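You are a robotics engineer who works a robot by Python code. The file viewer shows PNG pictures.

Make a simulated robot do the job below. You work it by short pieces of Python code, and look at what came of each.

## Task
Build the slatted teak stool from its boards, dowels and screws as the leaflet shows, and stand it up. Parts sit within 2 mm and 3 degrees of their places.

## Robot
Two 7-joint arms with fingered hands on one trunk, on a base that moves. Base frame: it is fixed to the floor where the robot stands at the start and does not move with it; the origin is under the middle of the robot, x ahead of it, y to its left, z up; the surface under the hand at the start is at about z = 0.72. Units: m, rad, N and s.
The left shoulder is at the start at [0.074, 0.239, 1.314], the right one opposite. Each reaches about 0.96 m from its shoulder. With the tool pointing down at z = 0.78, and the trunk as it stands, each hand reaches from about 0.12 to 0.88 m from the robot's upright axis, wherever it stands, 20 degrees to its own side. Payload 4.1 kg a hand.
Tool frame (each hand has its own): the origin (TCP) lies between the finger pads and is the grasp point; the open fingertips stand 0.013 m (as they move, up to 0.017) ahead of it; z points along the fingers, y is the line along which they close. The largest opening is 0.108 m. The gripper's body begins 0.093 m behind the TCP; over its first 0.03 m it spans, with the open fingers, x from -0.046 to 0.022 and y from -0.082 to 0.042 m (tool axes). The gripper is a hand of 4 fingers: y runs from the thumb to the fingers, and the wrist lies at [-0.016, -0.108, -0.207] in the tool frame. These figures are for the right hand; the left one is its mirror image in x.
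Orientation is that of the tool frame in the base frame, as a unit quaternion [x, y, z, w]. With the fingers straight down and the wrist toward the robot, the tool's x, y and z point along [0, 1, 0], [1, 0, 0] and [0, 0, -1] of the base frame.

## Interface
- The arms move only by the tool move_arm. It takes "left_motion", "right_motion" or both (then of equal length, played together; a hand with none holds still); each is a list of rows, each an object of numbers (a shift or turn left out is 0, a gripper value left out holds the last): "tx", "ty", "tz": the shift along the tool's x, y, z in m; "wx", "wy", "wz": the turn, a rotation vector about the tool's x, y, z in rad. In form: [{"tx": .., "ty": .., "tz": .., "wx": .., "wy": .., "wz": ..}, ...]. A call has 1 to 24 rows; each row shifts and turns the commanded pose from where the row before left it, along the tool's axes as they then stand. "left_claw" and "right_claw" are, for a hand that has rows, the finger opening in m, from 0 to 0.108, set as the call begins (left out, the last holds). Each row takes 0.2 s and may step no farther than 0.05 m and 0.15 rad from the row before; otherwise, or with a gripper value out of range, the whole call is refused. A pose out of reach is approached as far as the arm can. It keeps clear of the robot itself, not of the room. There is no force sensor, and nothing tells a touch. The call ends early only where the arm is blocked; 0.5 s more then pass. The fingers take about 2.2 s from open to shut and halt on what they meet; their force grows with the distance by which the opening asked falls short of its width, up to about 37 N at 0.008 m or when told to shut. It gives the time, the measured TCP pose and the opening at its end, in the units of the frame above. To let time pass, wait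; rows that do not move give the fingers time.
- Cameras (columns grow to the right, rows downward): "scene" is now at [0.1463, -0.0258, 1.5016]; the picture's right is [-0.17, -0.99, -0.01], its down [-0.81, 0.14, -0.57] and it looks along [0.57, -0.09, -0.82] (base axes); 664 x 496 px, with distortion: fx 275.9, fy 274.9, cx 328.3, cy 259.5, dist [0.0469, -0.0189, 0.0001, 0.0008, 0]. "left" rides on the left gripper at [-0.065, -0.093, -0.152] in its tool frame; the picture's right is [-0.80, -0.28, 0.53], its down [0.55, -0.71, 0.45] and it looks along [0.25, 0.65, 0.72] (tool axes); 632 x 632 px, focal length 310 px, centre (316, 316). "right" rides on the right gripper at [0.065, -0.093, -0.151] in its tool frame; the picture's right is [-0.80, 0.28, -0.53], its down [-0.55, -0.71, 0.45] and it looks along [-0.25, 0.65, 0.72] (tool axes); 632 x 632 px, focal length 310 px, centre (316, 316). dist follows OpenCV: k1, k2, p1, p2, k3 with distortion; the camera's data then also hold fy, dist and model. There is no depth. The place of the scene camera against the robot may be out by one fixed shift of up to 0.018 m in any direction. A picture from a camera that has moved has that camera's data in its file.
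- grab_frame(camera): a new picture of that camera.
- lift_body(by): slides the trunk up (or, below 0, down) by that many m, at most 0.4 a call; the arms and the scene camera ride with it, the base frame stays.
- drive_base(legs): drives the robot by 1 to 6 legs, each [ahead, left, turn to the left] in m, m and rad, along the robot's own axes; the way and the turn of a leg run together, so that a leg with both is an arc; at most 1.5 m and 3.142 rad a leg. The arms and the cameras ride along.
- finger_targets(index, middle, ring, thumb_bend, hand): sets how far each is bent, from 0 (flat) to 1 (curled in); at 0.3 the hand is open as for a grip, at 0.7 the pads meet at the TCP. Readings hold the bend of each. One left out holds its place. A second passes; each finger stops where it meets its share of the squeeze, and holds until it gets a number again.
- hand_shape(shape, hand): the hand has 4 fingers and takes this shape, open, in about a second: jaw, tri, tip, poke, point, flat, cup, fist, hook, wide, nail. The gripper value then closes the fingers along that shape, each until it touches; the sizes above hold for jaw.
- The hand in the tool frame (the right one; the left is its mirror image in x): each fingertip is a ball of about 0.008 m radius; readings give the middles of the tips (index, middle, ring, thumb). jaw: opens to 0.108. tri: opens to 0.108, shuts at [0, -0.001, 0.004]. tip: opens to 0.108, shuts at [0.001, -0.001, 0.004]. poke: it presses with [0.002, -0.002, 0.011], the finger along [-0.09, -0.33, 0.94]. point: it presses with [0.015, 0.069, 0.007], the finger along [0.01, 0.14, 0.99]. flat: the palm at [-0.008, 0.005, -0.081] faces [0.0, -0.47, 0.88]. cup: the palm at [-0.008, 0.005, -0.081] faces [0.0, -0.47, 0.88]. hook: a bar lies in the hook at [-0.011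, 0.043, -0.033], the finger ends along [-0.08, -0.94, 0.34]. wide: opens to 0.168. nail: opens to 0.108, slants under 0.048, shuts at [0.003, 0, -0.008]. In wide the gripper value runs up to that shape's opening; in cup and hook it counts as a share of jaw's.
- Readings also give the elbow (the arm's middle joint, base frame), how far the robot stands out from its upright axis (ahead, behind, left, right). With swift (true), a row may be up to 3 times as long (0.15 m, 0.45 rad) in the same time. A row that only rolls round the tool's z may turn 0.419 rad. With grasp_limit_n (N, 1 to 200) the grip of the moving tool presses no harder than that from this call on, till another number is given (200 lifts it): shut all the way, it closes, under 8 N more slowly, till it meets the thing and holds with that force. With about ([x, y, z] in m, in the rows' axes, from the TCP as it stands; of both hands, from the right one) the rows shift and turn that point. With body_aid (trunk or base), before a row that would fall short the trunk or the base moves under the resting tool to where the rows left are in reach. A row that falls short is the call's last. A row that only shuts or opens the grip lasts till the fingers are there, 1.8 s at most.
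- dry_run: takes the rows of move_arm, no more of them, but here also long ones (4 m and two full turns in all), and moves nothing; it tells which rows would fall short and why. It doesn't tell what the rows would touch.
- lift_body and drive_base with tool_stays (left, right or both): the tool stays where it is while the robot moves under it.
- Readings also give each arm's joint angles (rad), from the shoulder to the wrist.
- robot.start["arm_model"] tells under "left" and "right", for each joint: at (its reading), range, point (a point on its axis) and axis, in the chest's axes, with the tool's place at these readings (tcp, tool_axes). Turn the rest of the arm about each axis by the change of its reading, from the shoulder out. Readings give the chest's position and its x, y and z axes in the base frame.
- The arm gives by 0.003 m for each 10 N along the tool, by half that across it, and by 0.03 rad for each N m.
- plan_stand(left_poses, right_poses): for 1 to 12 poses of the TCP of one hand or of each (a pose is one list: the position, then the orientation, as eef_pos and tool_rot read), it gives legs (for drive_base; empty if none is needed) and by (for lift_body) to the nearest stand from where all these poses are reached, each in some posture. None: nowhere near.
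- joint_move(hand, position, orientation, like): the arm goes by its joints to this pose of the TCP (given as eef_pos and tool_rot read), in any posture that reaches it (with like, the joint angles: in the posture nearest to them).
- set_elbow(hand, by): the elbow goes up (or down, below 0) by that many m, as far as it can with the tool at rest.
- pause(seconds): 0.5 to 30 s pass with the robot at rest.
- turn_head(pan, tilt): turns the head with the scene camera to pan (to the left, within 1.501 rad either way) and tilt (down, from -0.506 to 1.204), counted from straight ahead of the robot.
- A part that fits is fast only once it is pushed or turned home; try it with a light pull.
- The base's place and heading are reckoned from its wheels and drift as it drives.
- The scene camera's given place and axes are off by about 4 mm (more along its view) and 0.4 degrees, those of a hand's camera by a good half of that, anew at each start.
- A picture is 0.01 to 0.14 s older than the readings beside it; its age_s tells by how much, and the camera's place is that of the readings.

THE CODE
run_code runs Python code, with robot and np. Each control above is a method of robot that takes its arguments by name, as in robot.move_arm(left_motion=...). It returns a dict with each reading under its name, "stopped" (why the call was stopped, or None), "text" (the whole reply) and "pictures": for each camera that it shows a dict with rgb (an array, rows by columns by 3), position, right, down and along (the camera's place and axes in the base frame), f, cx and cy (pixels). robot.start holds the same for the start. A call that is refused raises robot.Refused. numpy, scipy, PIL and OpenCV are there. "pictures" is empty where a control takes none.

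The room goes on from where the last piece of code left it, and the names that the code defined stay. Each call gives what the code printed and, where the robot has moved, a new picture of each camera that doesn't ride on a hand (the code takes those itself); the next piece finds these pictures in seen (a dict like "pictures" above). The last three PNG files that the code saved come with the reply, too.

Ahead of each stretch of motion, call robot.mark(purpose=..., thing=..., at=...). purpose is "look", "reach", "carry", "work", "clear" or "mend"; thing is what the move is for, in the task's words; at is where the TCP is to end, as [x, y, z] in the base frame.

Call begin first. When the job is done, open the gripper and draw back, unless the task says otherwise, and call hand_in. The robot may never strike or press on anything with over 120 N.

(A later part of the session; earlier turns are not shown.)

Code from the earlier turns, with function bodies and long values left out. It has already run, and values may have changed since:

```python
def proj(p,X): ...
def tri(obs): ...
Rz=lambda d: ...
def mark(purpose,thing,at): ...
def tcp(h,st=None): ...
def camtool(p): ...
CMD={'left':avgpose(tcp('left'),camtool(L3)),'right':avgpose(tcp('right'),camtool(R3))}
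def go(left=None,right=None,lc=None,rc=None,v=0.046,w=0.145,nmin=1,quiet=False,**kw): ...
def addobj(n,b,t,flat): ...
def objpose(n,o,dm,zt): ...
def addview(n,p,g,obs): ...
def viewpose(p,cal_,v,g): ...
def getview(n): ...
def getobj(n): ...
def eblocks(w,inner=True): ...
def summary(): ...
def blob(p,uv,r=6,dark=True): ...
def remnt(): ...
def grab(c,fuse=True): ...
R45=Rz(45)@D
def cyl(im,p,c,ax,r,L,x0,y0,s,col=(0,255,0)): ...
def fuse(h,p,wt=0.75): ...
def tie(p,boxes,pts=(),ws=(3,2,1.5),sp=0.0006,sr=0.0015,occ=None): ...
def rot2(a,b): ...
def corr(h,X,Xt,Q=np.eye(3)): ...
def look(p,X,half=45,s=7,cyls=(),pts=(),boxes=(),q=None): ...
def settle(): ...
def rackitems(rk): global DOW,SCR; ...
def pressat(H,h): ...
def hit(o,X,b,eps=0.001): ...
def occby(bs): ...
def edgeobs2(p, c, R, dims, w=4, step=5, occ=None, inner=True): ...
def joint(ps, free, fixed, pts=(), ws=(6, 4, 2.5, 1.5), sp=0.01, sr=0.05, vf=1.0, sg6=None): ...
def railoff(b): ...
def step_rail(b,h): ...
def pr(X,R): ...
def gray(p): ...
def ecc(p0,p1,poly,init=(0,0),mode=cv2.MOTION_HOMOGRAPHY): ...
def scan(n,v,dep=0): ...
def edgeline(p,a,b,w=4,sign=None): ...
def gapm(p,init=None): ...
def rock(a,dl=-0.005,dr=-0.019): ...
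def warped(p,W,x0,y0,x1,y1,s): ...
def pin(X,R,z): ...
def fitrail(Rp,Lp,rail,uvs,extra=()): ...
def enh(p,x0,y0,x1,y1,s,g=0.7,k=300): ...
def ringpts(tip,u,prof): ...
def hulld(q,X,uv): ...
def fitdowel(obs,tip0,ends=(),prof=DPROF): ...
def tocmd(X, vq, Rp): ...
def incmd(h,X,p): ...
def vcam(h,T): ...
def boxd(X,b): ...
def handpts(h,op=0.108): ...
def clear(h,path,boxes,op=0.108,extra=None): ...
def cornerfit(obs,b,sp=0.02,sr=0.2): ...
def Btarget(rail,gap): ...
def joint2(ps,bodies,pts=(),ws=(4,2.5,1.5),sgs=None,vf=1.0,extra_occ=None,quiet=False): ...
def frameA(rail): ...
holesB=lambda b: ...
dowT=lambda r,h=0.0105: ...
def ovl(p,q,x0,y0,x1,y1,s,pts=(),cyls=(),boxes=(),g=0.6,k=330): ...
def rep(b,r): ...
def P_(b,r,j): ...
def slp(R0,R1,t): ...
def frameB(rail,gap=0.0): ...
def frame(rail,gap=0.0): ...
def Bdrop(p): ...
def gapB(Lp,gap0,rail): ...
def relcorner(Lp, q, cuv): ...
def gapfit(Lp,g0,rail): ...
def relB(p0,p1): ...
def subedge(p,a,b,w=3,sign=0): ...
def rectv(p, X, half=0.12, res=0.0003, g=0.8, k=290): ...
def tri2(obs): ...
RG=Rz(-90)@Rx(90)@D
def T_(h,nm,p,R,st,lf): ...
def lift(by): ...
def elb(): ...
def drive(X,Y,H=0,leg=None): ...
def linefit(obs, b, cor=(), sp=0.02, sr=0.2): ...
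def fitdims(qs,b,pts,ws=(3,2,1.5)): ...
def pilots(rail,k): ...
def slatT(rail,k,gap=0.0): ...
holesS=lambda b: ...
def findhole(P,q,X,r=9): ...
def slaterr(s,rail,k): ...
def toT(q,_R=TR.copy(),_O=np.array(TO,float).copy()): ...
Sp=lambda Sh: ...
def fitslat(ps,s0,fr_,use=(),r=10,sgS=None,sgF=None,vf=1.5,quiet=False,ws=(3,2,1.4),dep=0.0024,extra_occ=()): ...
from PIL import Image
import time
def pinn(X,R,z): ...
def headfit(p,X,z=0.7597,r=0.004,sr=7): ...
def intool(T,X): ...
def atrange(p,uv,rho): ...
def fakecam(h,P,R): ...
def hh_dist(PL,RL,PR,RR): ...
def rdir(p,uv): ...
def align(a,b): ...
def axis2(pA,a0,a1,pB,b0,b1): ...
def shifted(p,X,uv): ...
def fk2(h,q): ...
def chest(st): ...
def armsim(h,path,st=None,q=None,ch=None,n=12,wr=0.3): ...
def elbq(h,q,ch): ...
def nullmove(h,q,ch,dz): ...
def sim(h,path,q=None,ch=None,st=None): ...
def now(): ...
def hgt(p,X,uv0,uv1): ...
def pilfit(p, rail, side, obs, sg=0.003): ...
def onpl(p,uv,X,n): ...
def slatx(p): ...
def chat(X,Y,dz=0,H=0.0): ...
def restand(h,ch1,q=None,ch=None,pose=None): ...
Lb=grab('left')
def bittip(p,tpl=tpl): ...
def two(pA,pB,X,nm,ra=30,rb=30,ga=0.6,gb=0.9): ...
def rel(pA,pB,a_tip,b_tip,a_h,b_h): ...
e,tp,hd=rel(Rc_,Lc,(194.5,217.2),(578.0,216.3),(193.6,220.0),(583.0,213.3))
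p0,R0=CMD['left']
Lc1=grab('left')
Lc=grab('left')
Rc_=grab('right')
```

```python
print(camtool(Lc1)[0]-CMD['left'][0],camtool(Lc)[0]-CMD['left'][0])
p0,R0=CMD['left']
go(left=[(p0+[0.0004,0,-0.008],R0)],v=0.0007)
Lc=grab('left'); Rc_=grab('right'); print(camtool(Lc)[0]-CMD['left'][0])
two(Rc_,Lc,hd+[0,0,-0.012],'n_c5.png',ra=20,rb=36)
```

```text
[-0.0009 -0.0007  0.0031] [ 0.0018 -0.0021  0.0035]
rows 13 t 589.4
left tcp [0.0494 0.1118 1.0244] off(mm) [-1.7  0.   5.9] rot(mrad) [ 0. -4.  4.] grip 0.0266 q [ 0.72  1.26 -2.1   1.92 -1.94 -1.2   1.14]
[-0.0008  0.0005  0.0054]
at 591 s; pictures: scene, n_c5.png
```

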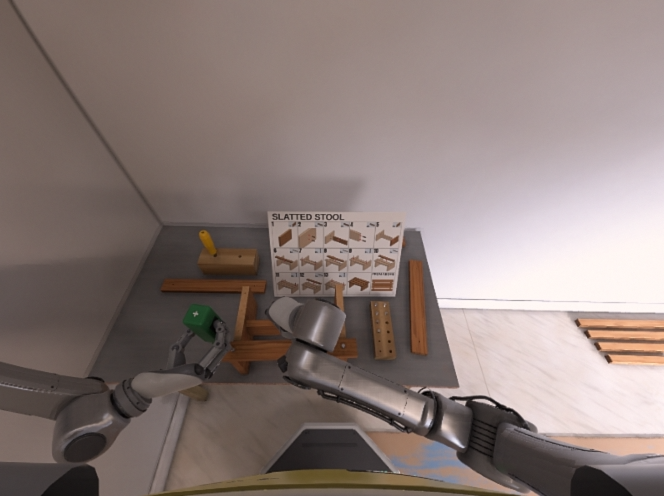

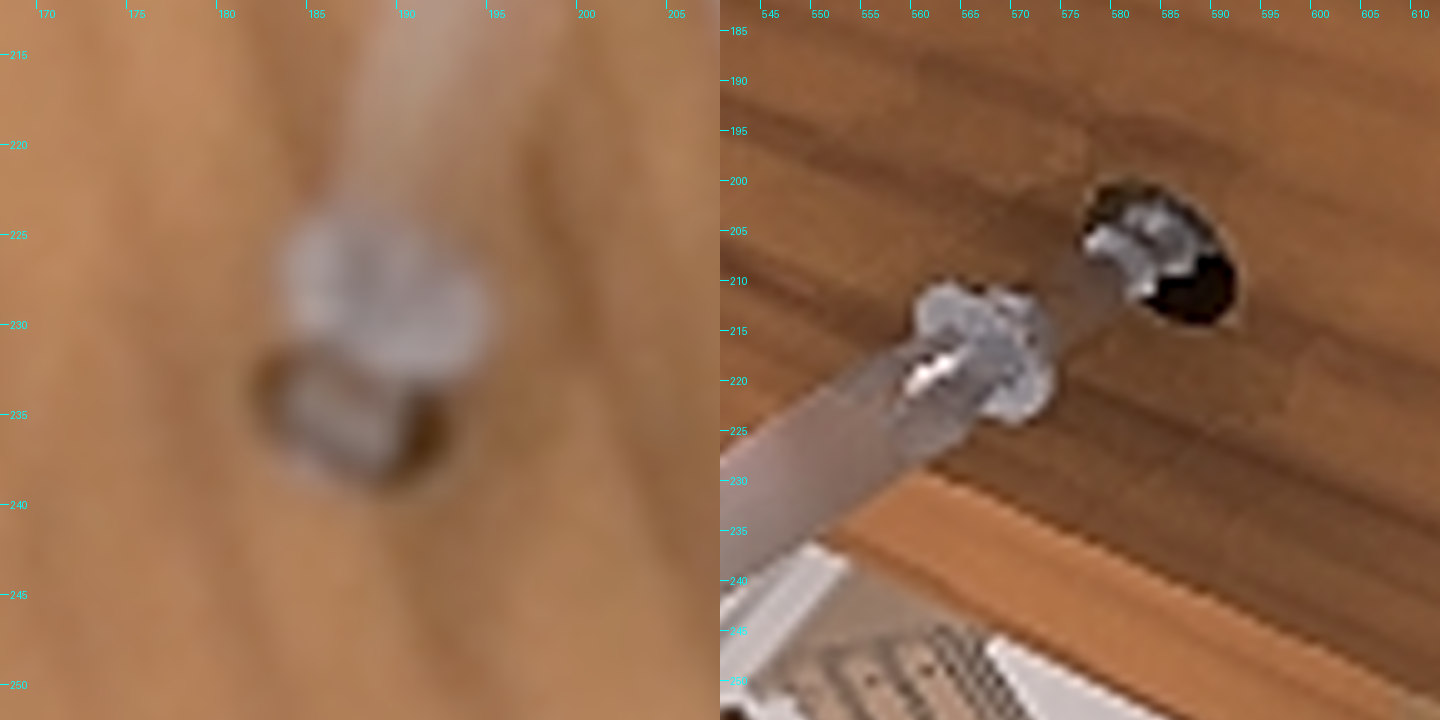

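```python
Lc0=Lc
Lc=grab('left'); Rc_=grab('right'); print(camtool(Lc)[0]-CMD['left'][0], camtool(Lc)[0]-camtool(Lc0)[0])
W=Image.new('RGB',(1440,1440))
W.paste(enh(Lc0,540,180,612,252,10,0.9),(0,0)); W.paste(enh(Lc,540,180,612,252,10,0.9),(720,0))
W.paste(enh(Lb,240,260,480,500,3,0.7),(0,720)); W.paste(enh(Lc,240,260,480,500,3,0.7),(720,720)); W.save('n_c6.png')
```

```text
[-0.0005  0.0006  0.0053] [ 0.0004  0.0001 -0.0001]
at 592 s; pictures: n_c6.png
```

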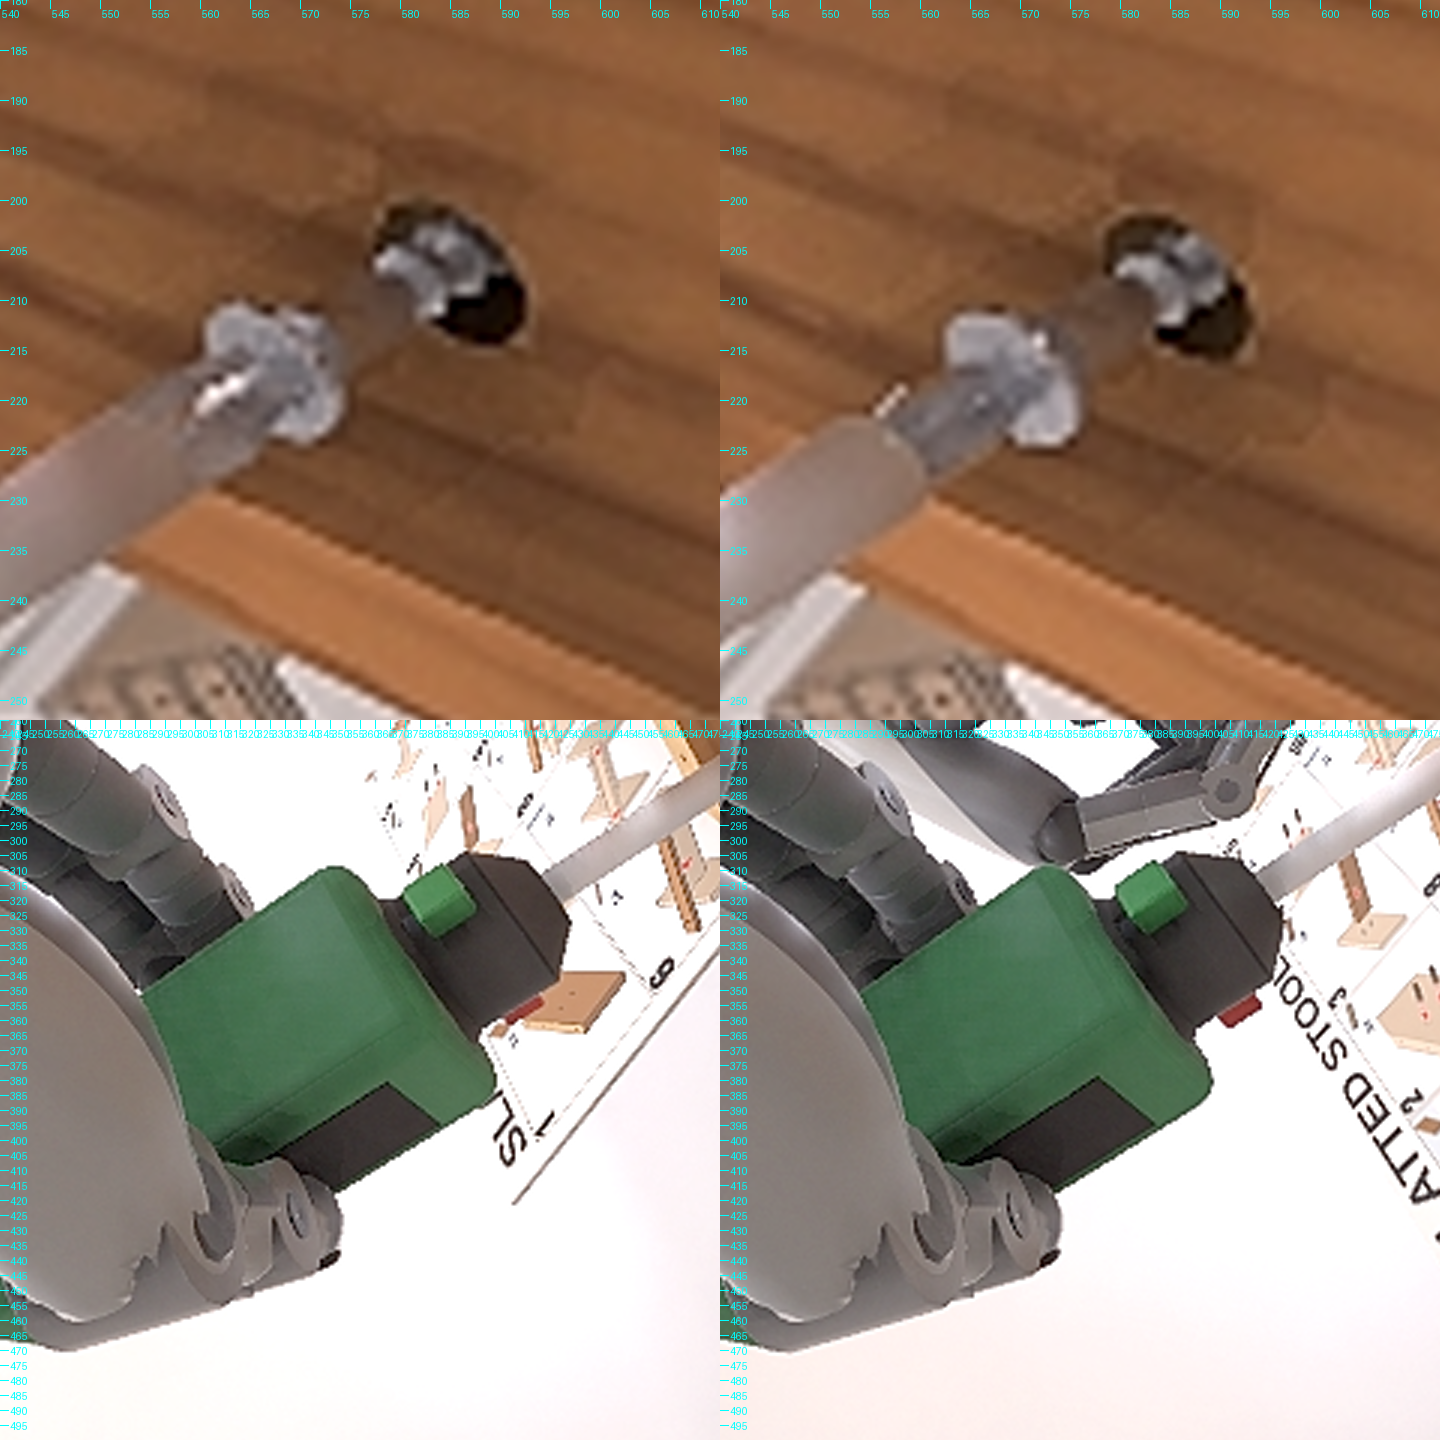

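```python
p0,R0=CMD['left']
go(left=[(p0+[0.0,0,-0.009],R0)],v=0.001)
Lc0=grab('left'); time.sleep(0.6)
Lc=grab('left'); Rc_=grab('right'); print(camtool(Lc0)[0]-CMD['left'][0],camtool(Lc)[0]-CMD['left'][0])
W=Image.new('RGB',(1440,1440))
W.paste(enh(Lc0,540,190,600,250,12,0.9),(0,0)); W.paste(enh(Lc,540,190,600,250,12,0.9),(720,0))
W.paste(enh(Rc_,170,212,210,252,18,0.6),(0,720)); W.paste(enh(Lc,240,260,480,500,3,0.7),(720,720)); W.save('n_c7.png')
```

```text
rows 11 t 595.1
left tcp [0.0509 0.1104 1.0175] off(mm) [-0.2 -1.3  8. ] rot(mrad) [-0. -6.  8.] grip 0.0266 q [ 0.7   1.25 -2.09  1.9  -1.93 -1.2   1.14]
[ 0.0004 -0.0005  0.0079] [ 0.0001 -0.0002  0.0074]
at 597 s; pictures: scene, n_c7.png
```

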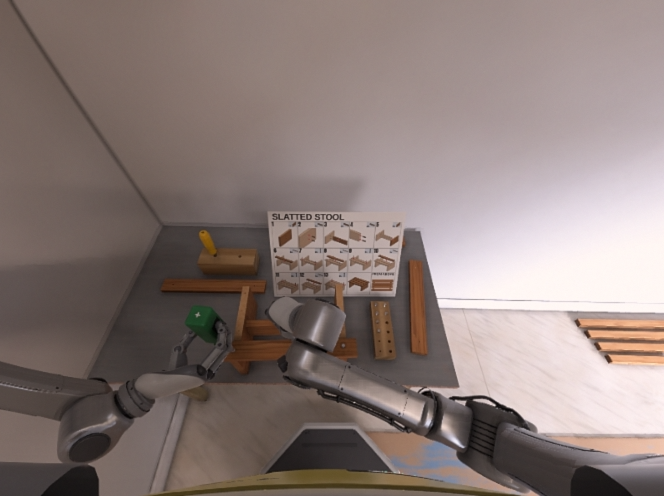

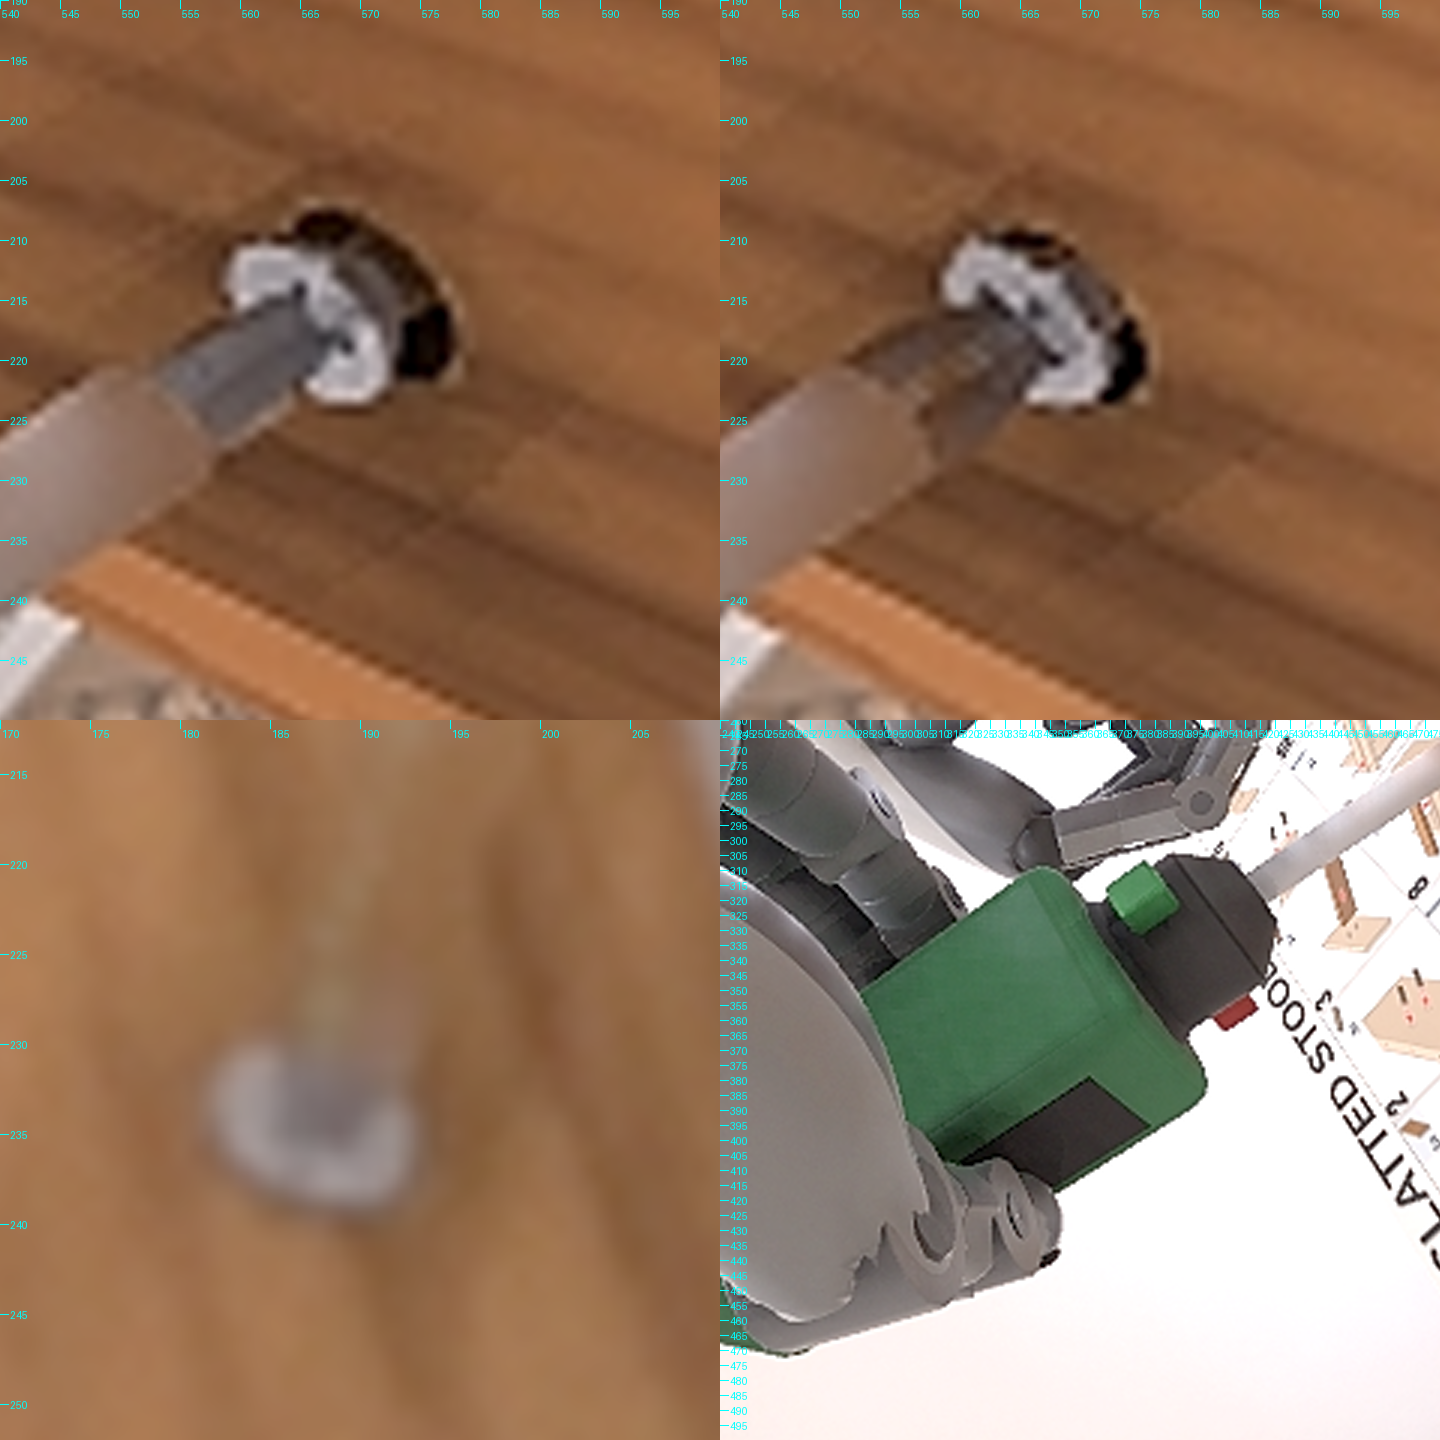

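```python
p0,R0=CMD['left']
go(left=[(p0+[0.0,0,-0.003],R0)],v=0.001)
Lc0=grab('left'); time.sleep(0.6)
Lc=grab('left'); Rc_=grab('right'); print(camtool(Lc0)[0]-CMD['left'][0],camtool(Lc)[0]-CMD['left'][0])
W=Image.new('RGB',(1440,1440))
W.paste(enh(Lc0,540,195,580,235,18,0.9),(0,0)); W.paste(enh(Lc,540,195,580,235,18,0.9),(720,0))
W.paste(enh(Rc_,170,212,210,252,18,0.6),(0,720)); W.paste(enh(Lc,240,260,480,500,3,0.7),(720,720)); W.save('n_c8.png')
```

```text
rows 5 t 598.7
left tcp [0.0503 0.1112 1.0146] off(mm) [-0.7 -0.5  8.1] rot(mrad) [ 1. -7. 10.] grip 0.0266 q [ 0.7   1.24 -2.09  1.89 -1.93 -1.21  1.13]
[0.0006 0.0002 0.0076] [0.0006 0.0002 0.0076]
at 599 s; pictures: scene, n_c8.png
```

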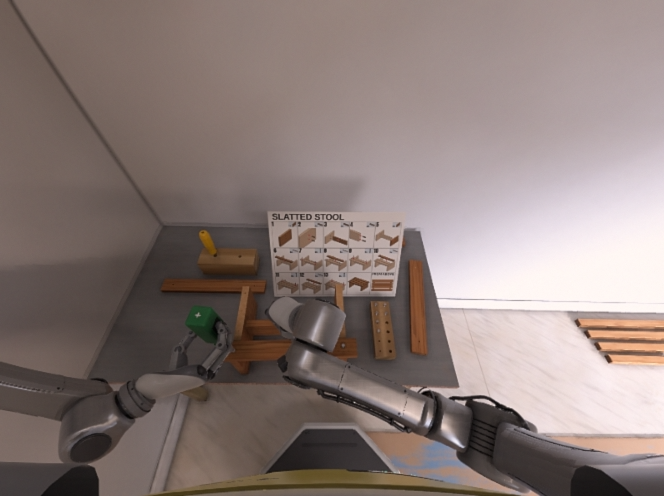

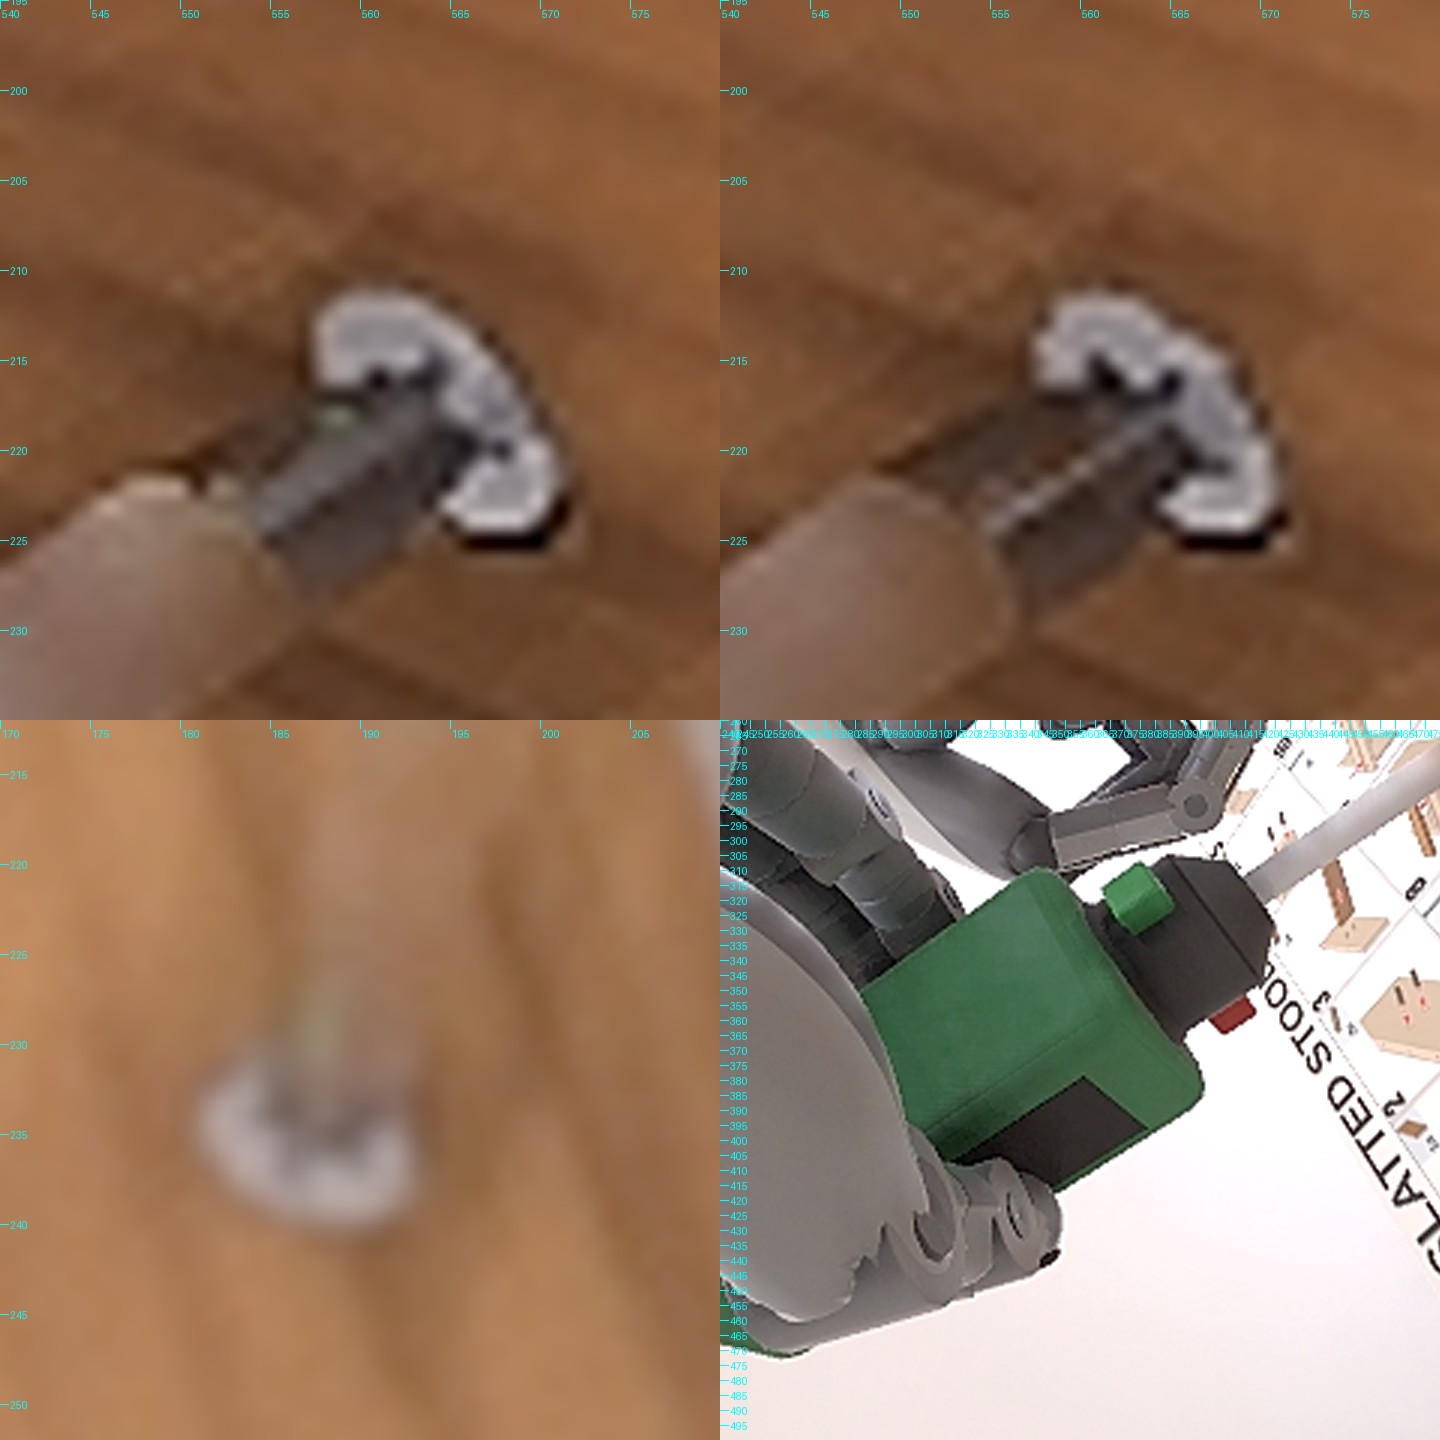

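```python
Lc0=grab('left')
p0,R0=CMD['left']
go(left=[(p0+[0.0,0,-0.002],R0)],v=0.001)
time.sleep(0.4)
Lc=grab('left'); print(camtool(Lc0)[0]-CMD['left'][0],camtool(Lc)[0]-CMD['left'][0])
W=Image.new('RGB',(1440,1440))
W.paste(enh(Lc0,540,195,580,235,18,0.9),(0,0)); W.paste(enh(Lc,540,195,580,235,18,0.9),(720,0))
W.paste(enh(Lc0,240,260,480,500,3,0.7),(0,720)); W.paste(enh(Lc,240,260,480,500,3,0.7),(720,720)); W.save('n_c9.png')
```

```text
rows 3 t 600.2
left tcp [0.0498 0.1104 1.0133] off(mm) [-1.3 -1.4  8.8] rot(mrad) [  1. -10.  15.] grip 0.0267 q [ 0.69  1.24 -2.08  1.89 -1.93 -1.21  1.13]
picture pose and reading differ [ 0.0036  0.0018 -0.0011]
[0.0006 0.0002 0.0096] [0.0023 0.0004 0.0077]
at 600 s; pictures: scene, n_c9.png
```

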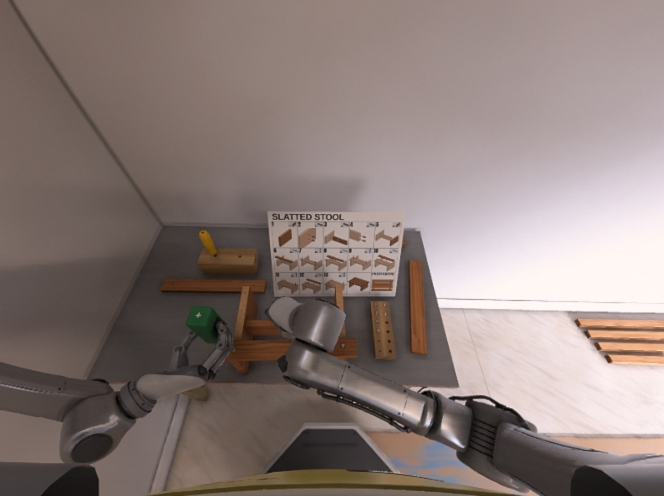

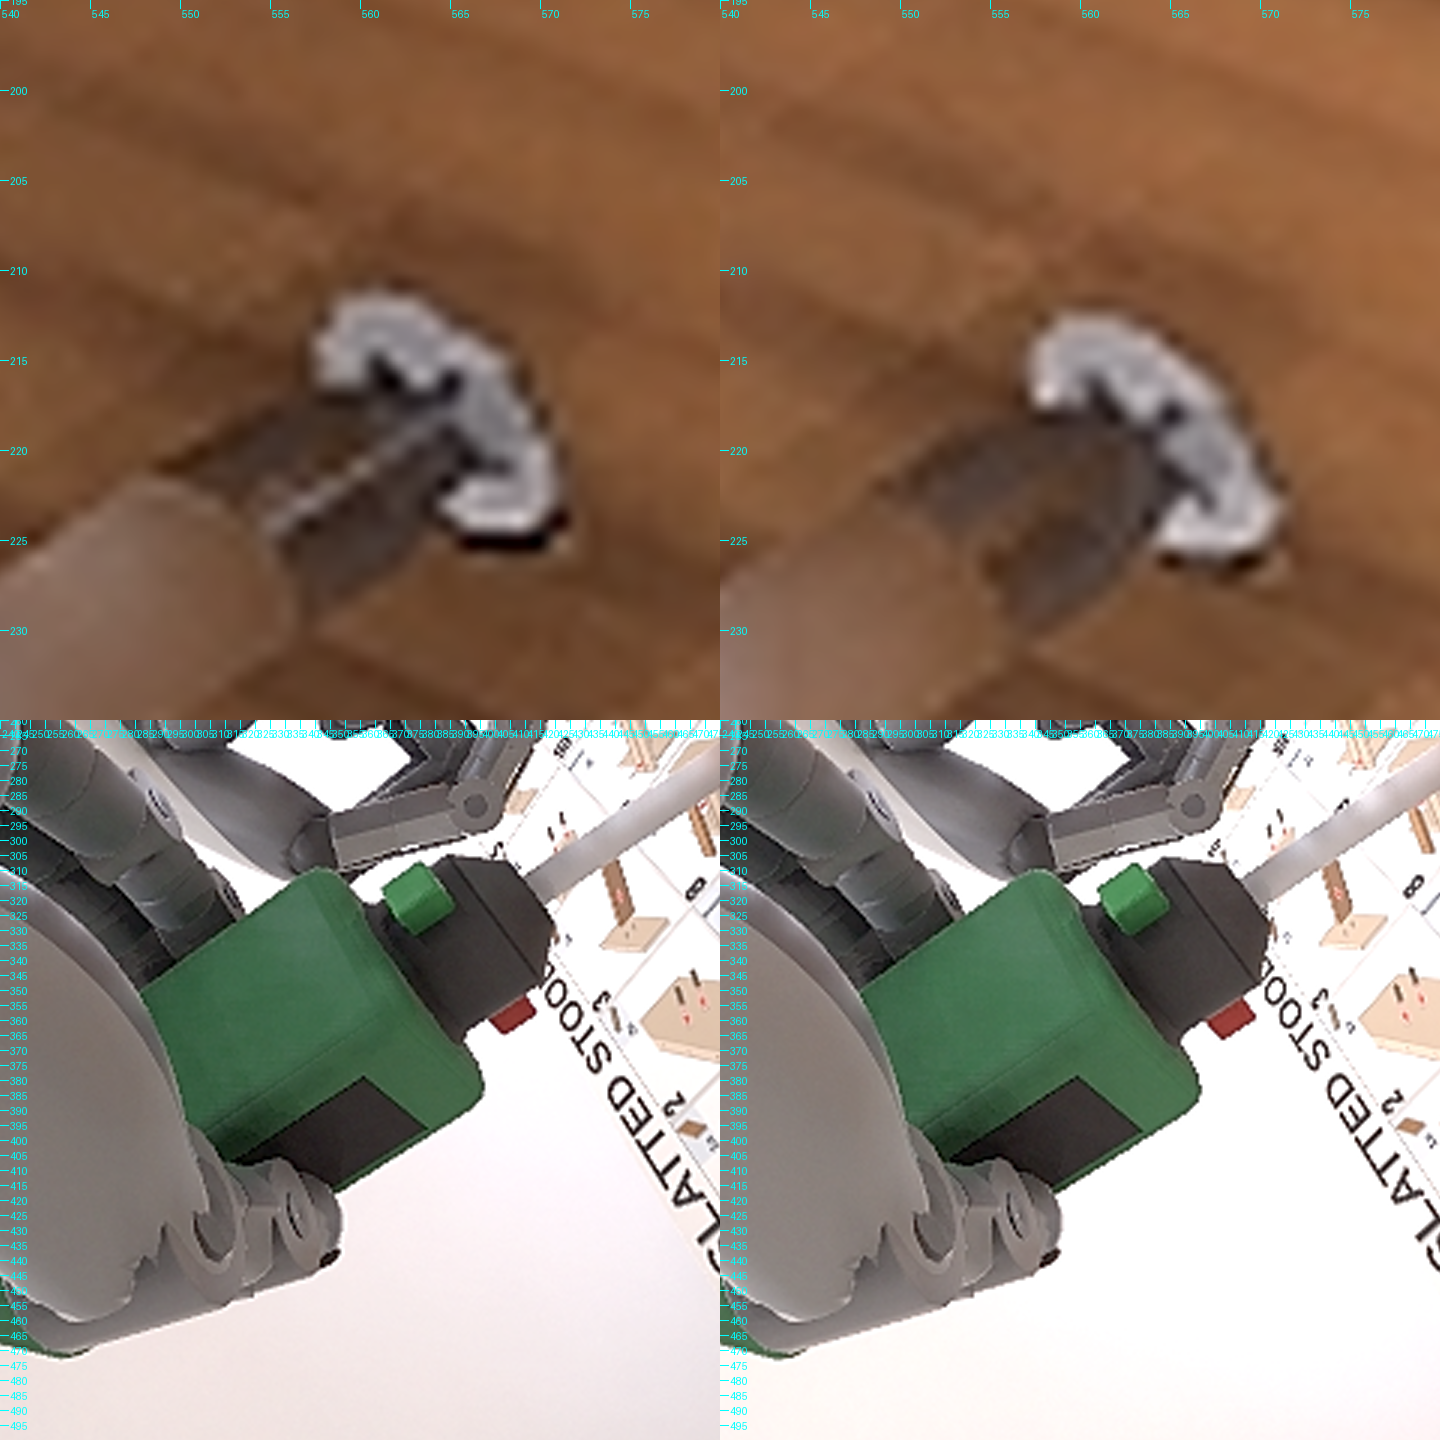

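```python
mark('carry','power driver',(0.061,-0.168,1.045))
p0,R0=CMD['left']
go(left=[(p0+[0.0,0,0.012],R0),(p0+[0,-0.003,0.042],R0)],v=0.012)
time.sleep(0.3)
Lc=grab('left'); Rc_=grab('right')
W=Image.new('RGB',(1440,1440))
W.paste(enh(Rc_,160,170,240,250,9,0.6),(0,0)); W.paste(enh(Lc,542,160,632,250,8,0.9),(720,0))
W.paste(enh(Lb,240,260,480,500,3,0.7),(0,720)); W.paste(enh(Lc,240,260,480,500,3,0.7),(720,720)); W.save('n_c10.png')
```

```text
rows 5 t 601.8
left tcp [0.0493 0.1073 1.0476] off(mm) [-1.7 -1.4  1.1] rot(mrad) [ 1.  2. -4.] grip 0.0266 q [ 0.77  1.31 -2.12  2.   -1.93 -1.17  1.12]
at 602 s; pictures: scene, n_c10.png
```

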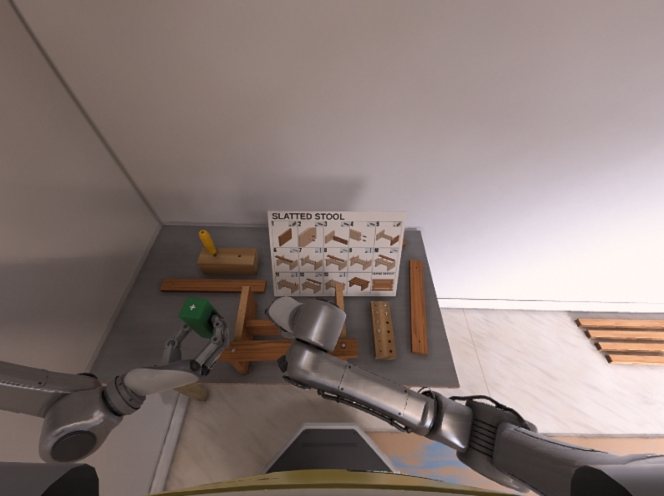

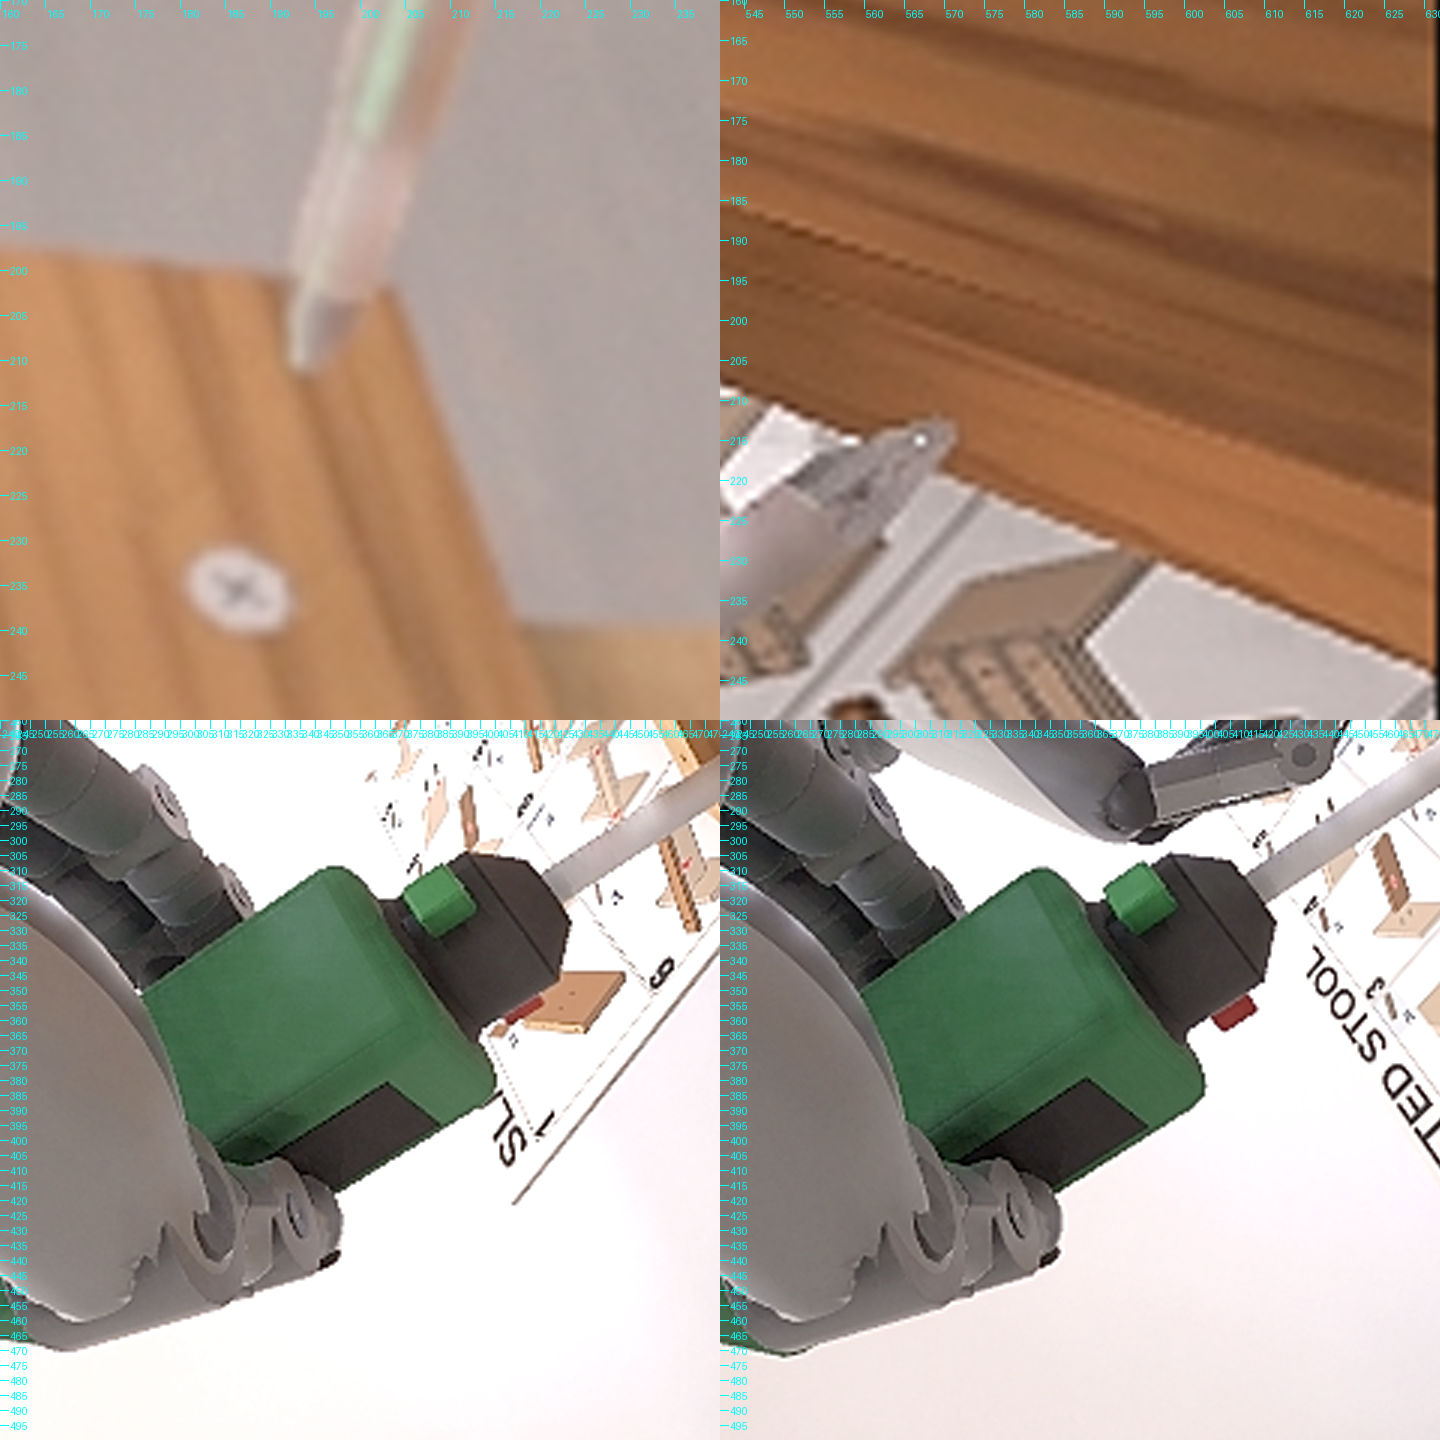

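```python
TL=camtool(Lc)
tp,r=tri([(Rc_,(193.4,211.4)),(Lc,(571.0,213.5))]); BIT=intool(TL,tp); print(BIT,r)
d=axis2(Rc_,(205.0,172.0),(197.6,199.5),Lc,(418.0,316.3),(555.5,224.0)); AXT=TL[1].T@d; print(AXT)
RD=Rz(-35)@RG; RD=align(RD@AXT,np.array([0,0,-1.]))@RD
hdR=np.array([0.0603,-0.1695,0.882]); tg=hdR+[0,0,0.010]-RD@BIT; print(tg)
pathL=[(np.array([0.055,-0.03,1.058]),Rz(-24)@RG),(tg+[0,0.015,0.008],RD),(tg,RD)]
VR=(np.array([0.15,-0.33,0.915]),R45)
pathR=[(np.array([0.135,-0.14,0.925]),R45),VR]
sim('left',pathL,st=now()); sim('right',pathR,st=now())
print(proj(fakecam('right',*VR),hdR),hh_dist(tg,RD,*VR),hh_dist(*pathL[0],np.array([0.14,-0.2,0.925]),R45))
```

```text
[-0.1503  0.0027 -0.0026] [array([-1.9,  1.3]), array([-0.9,  3.4])]
[-0.997   0.0652  0.0409]
[ 0.0634 -0.1803  1.042 ]
  [ 0.055 -0.03   1.058] [ 0.85  1.07 -2.05  2.08 -1.78 -0.93  0.95] elb [-0.008  0.403  1.279] wr [-0.09  0.15  1.07] mg 0.43 j4
  [ 0.063 -0.165  1.05 ] [ 0.93  0.78 -1.96  2.   -1.55 -0.7   0.8 ] elb [0.054 0.313 1.243] wr [-0.04  0.04  1.08] mg 0.51 j4
  [ 0.063 -0.18   1.042] [ 0.92  0.73 -1.96  1.97 -1.53 -0.7   0.78] elb [0.056 0.3   1.231] wr [-0.04  0.03  1.07] mg 0.54 j4
  [ 0.135 -0.14   0.925] [ 0.24  0.41 -0.95  2.06  0.24 -1.2   0.37] elb [-0.123 -0.498  1.074] wr [ 0.07 -0.23  1.13] mg 0.45 j4
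  [ 0.15  -0.33   0.915] [ 0.13  0.83 -0.75  2.11  0.58 -0.91  0.18] elb [-0.171 -0.638  1.158] wr [ 0.08 -0.42  1.12] mg 0.40 j4
[ 84.213  190.0018] 0.1440681720751862 0.15539014829506928
at 602 s; pictures: none, as the robot has not moved
```

```python
go(left=pathL,right=pathR,v=0.035); elb()
time.sleep(0.3)
Lc=grab('left'); Rc_=grab('right')
two(Rc_,Lc,hdR+[0,0,0.004],'n_e1.png',ra=24,rb=36)
```

```text
rows 11 t 604.7
left tcp [ 0.0616 -0.1806  1.0405] off(mm) [-1.7 -0.3 -1.5] rot(mrad) [ 1. -5. -0.] grip 0.0266 q [ 0.88  0.75 -1.95  1.97 -1.57 -0.71  0.77]
right tcp [ 0.1534 -0.3288  0.9199] off(mm) [3.4 1.2 4.9] rot(mrad) [2. 2. 5.] grip 0.0204 q [ 0.13  0.83 -0.78  2.14  0.54 -0.92  0.21]
elbows [0.044 0.283 1.228] [-0.173 -0.664  1.138]
at 605 s; pictures: scene, n_e1.png
```

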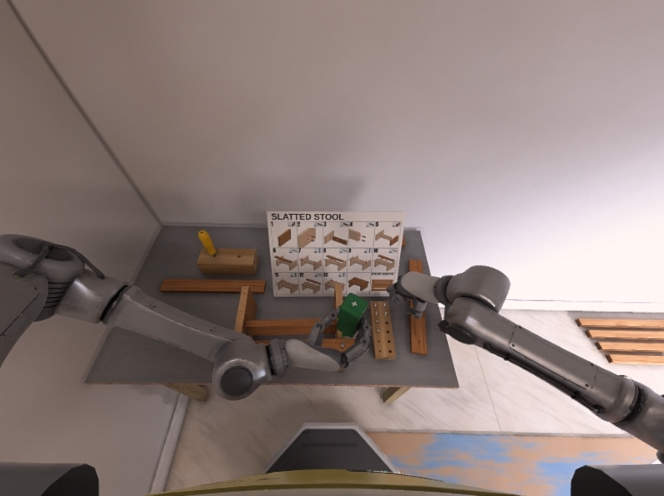

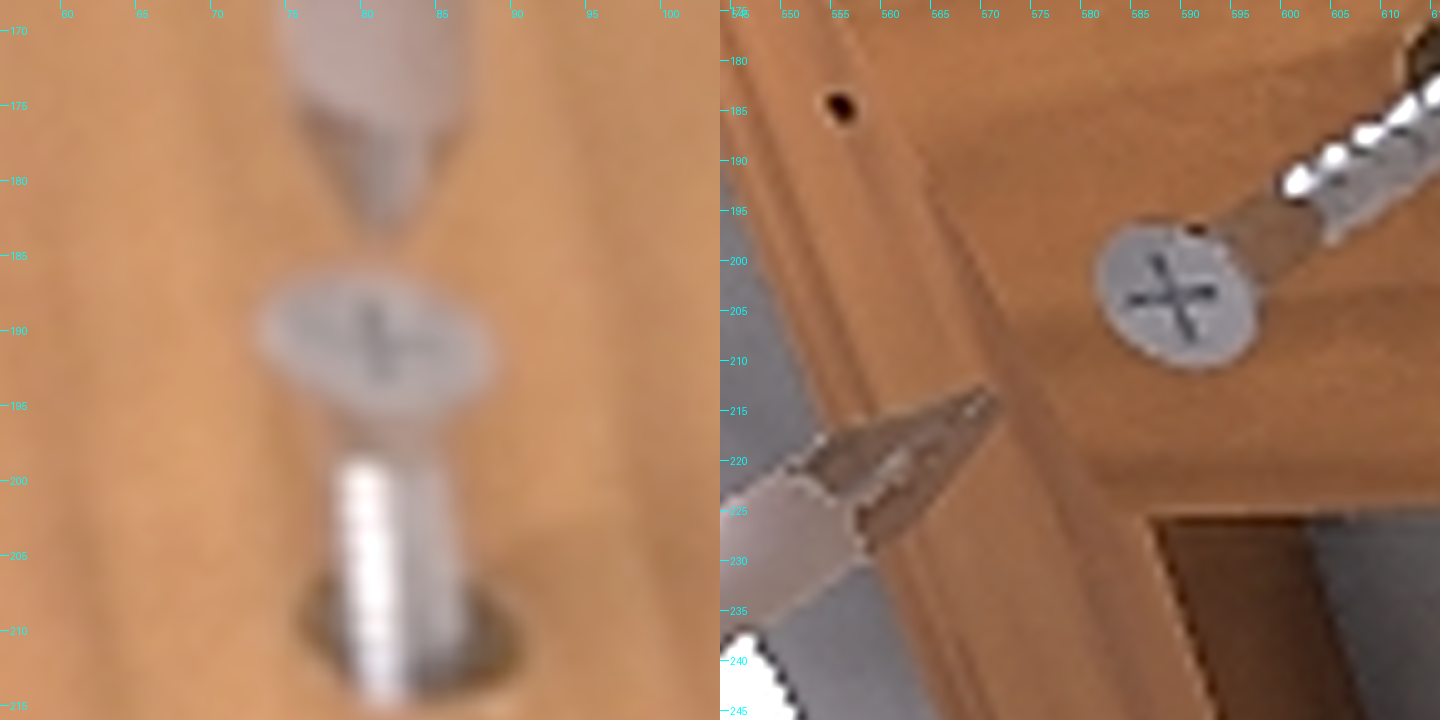

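```python
e,tp,hd=rel(Rc_,Lc,(81.4,184.3),(571.5,213.6),(81.1,190.9),(589.6,203.6))
mark('work','screw',CMD['left'][0]+e+[0,0,-0.018])
p0,R0=CMD['left']
go(left=[(p0+e+[0,0,0.0025],R0)],v=0.006)
time.sleep(0.3)
Lc=grab('left'); Rc_=grab('right')
two(Rc_,Lc,hd,'n_e2.png',ra=18,rb=24)
```

```text
tip [ 0.0599 -0.1685  0.8907] head [ 0.06   -0.1667  0.8834] head-tip mm [ 0.   1.8 -7.4] res [-2.1  0.4  0.7  2.3] [-1.9  0.4  0.6  2.2]
rows 1 t 605.4
left tcp [ 0.0623 -0.1797  1.0357] off(mm) [-1.1 -1.2 -1.4] rot(mrad) [-1.  1. -3.] grip 0.0266 q [ 0.88  0.75 -1.96  1.96 -1.6  -0.71  0.8 ]
picture pose and reading differ [-0.0038  0.0004 -0.0037]
at 605 s; pictures: scene, n_e2.png
```

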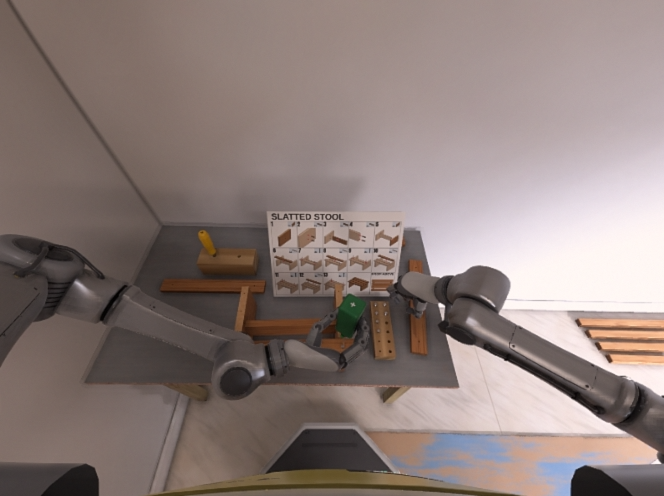

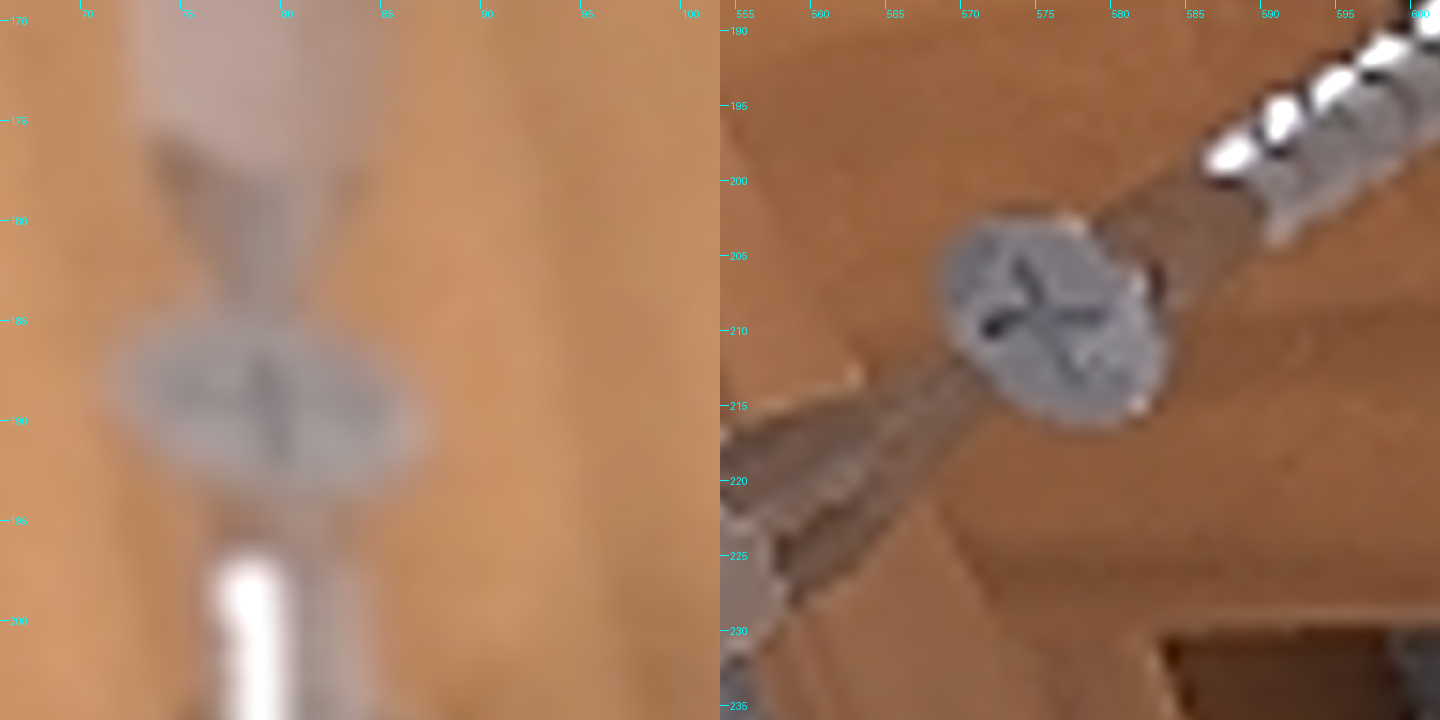

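```python
e,tp,hd=rel(Rc_,Lc,(79.2,186.0),(571.5,213.6),(79.3,189.3),(576.2,209.4))
p0,R0=CMD['left']
go(left=[(p0+[e[0],e[1],-0.008],R0)],v=0.0015)
Lc=grab('left'); Rc_=grab('right')
two(Rc_,Lc,hd+[0,0,-0.006],'n_e3.png',ra=20,rb=36)
```

```text
tip [ 0.0585 -0.1677  0.8853] head [ 0.0583 -0.168   0.8827] head-tip mm [-0.2 -0.2 -2.7] res [ 1.6 -0.3 -0.5 -1.8] [ 1.3 -0.3 -0.4 -1.4]
rows 7 t 607.3
left tcp [ 0.0622 -0.1799  1.0299] off(mm) [-1.1 -1.2  0.8] rot(mrad) [-2. -2. -4.] grip 0.0267 q [ 0.87  0.74 -1.96  1.94 -1.61 -0.72  0.82]
at 607 s; pictures: scene, n_e3.png
```

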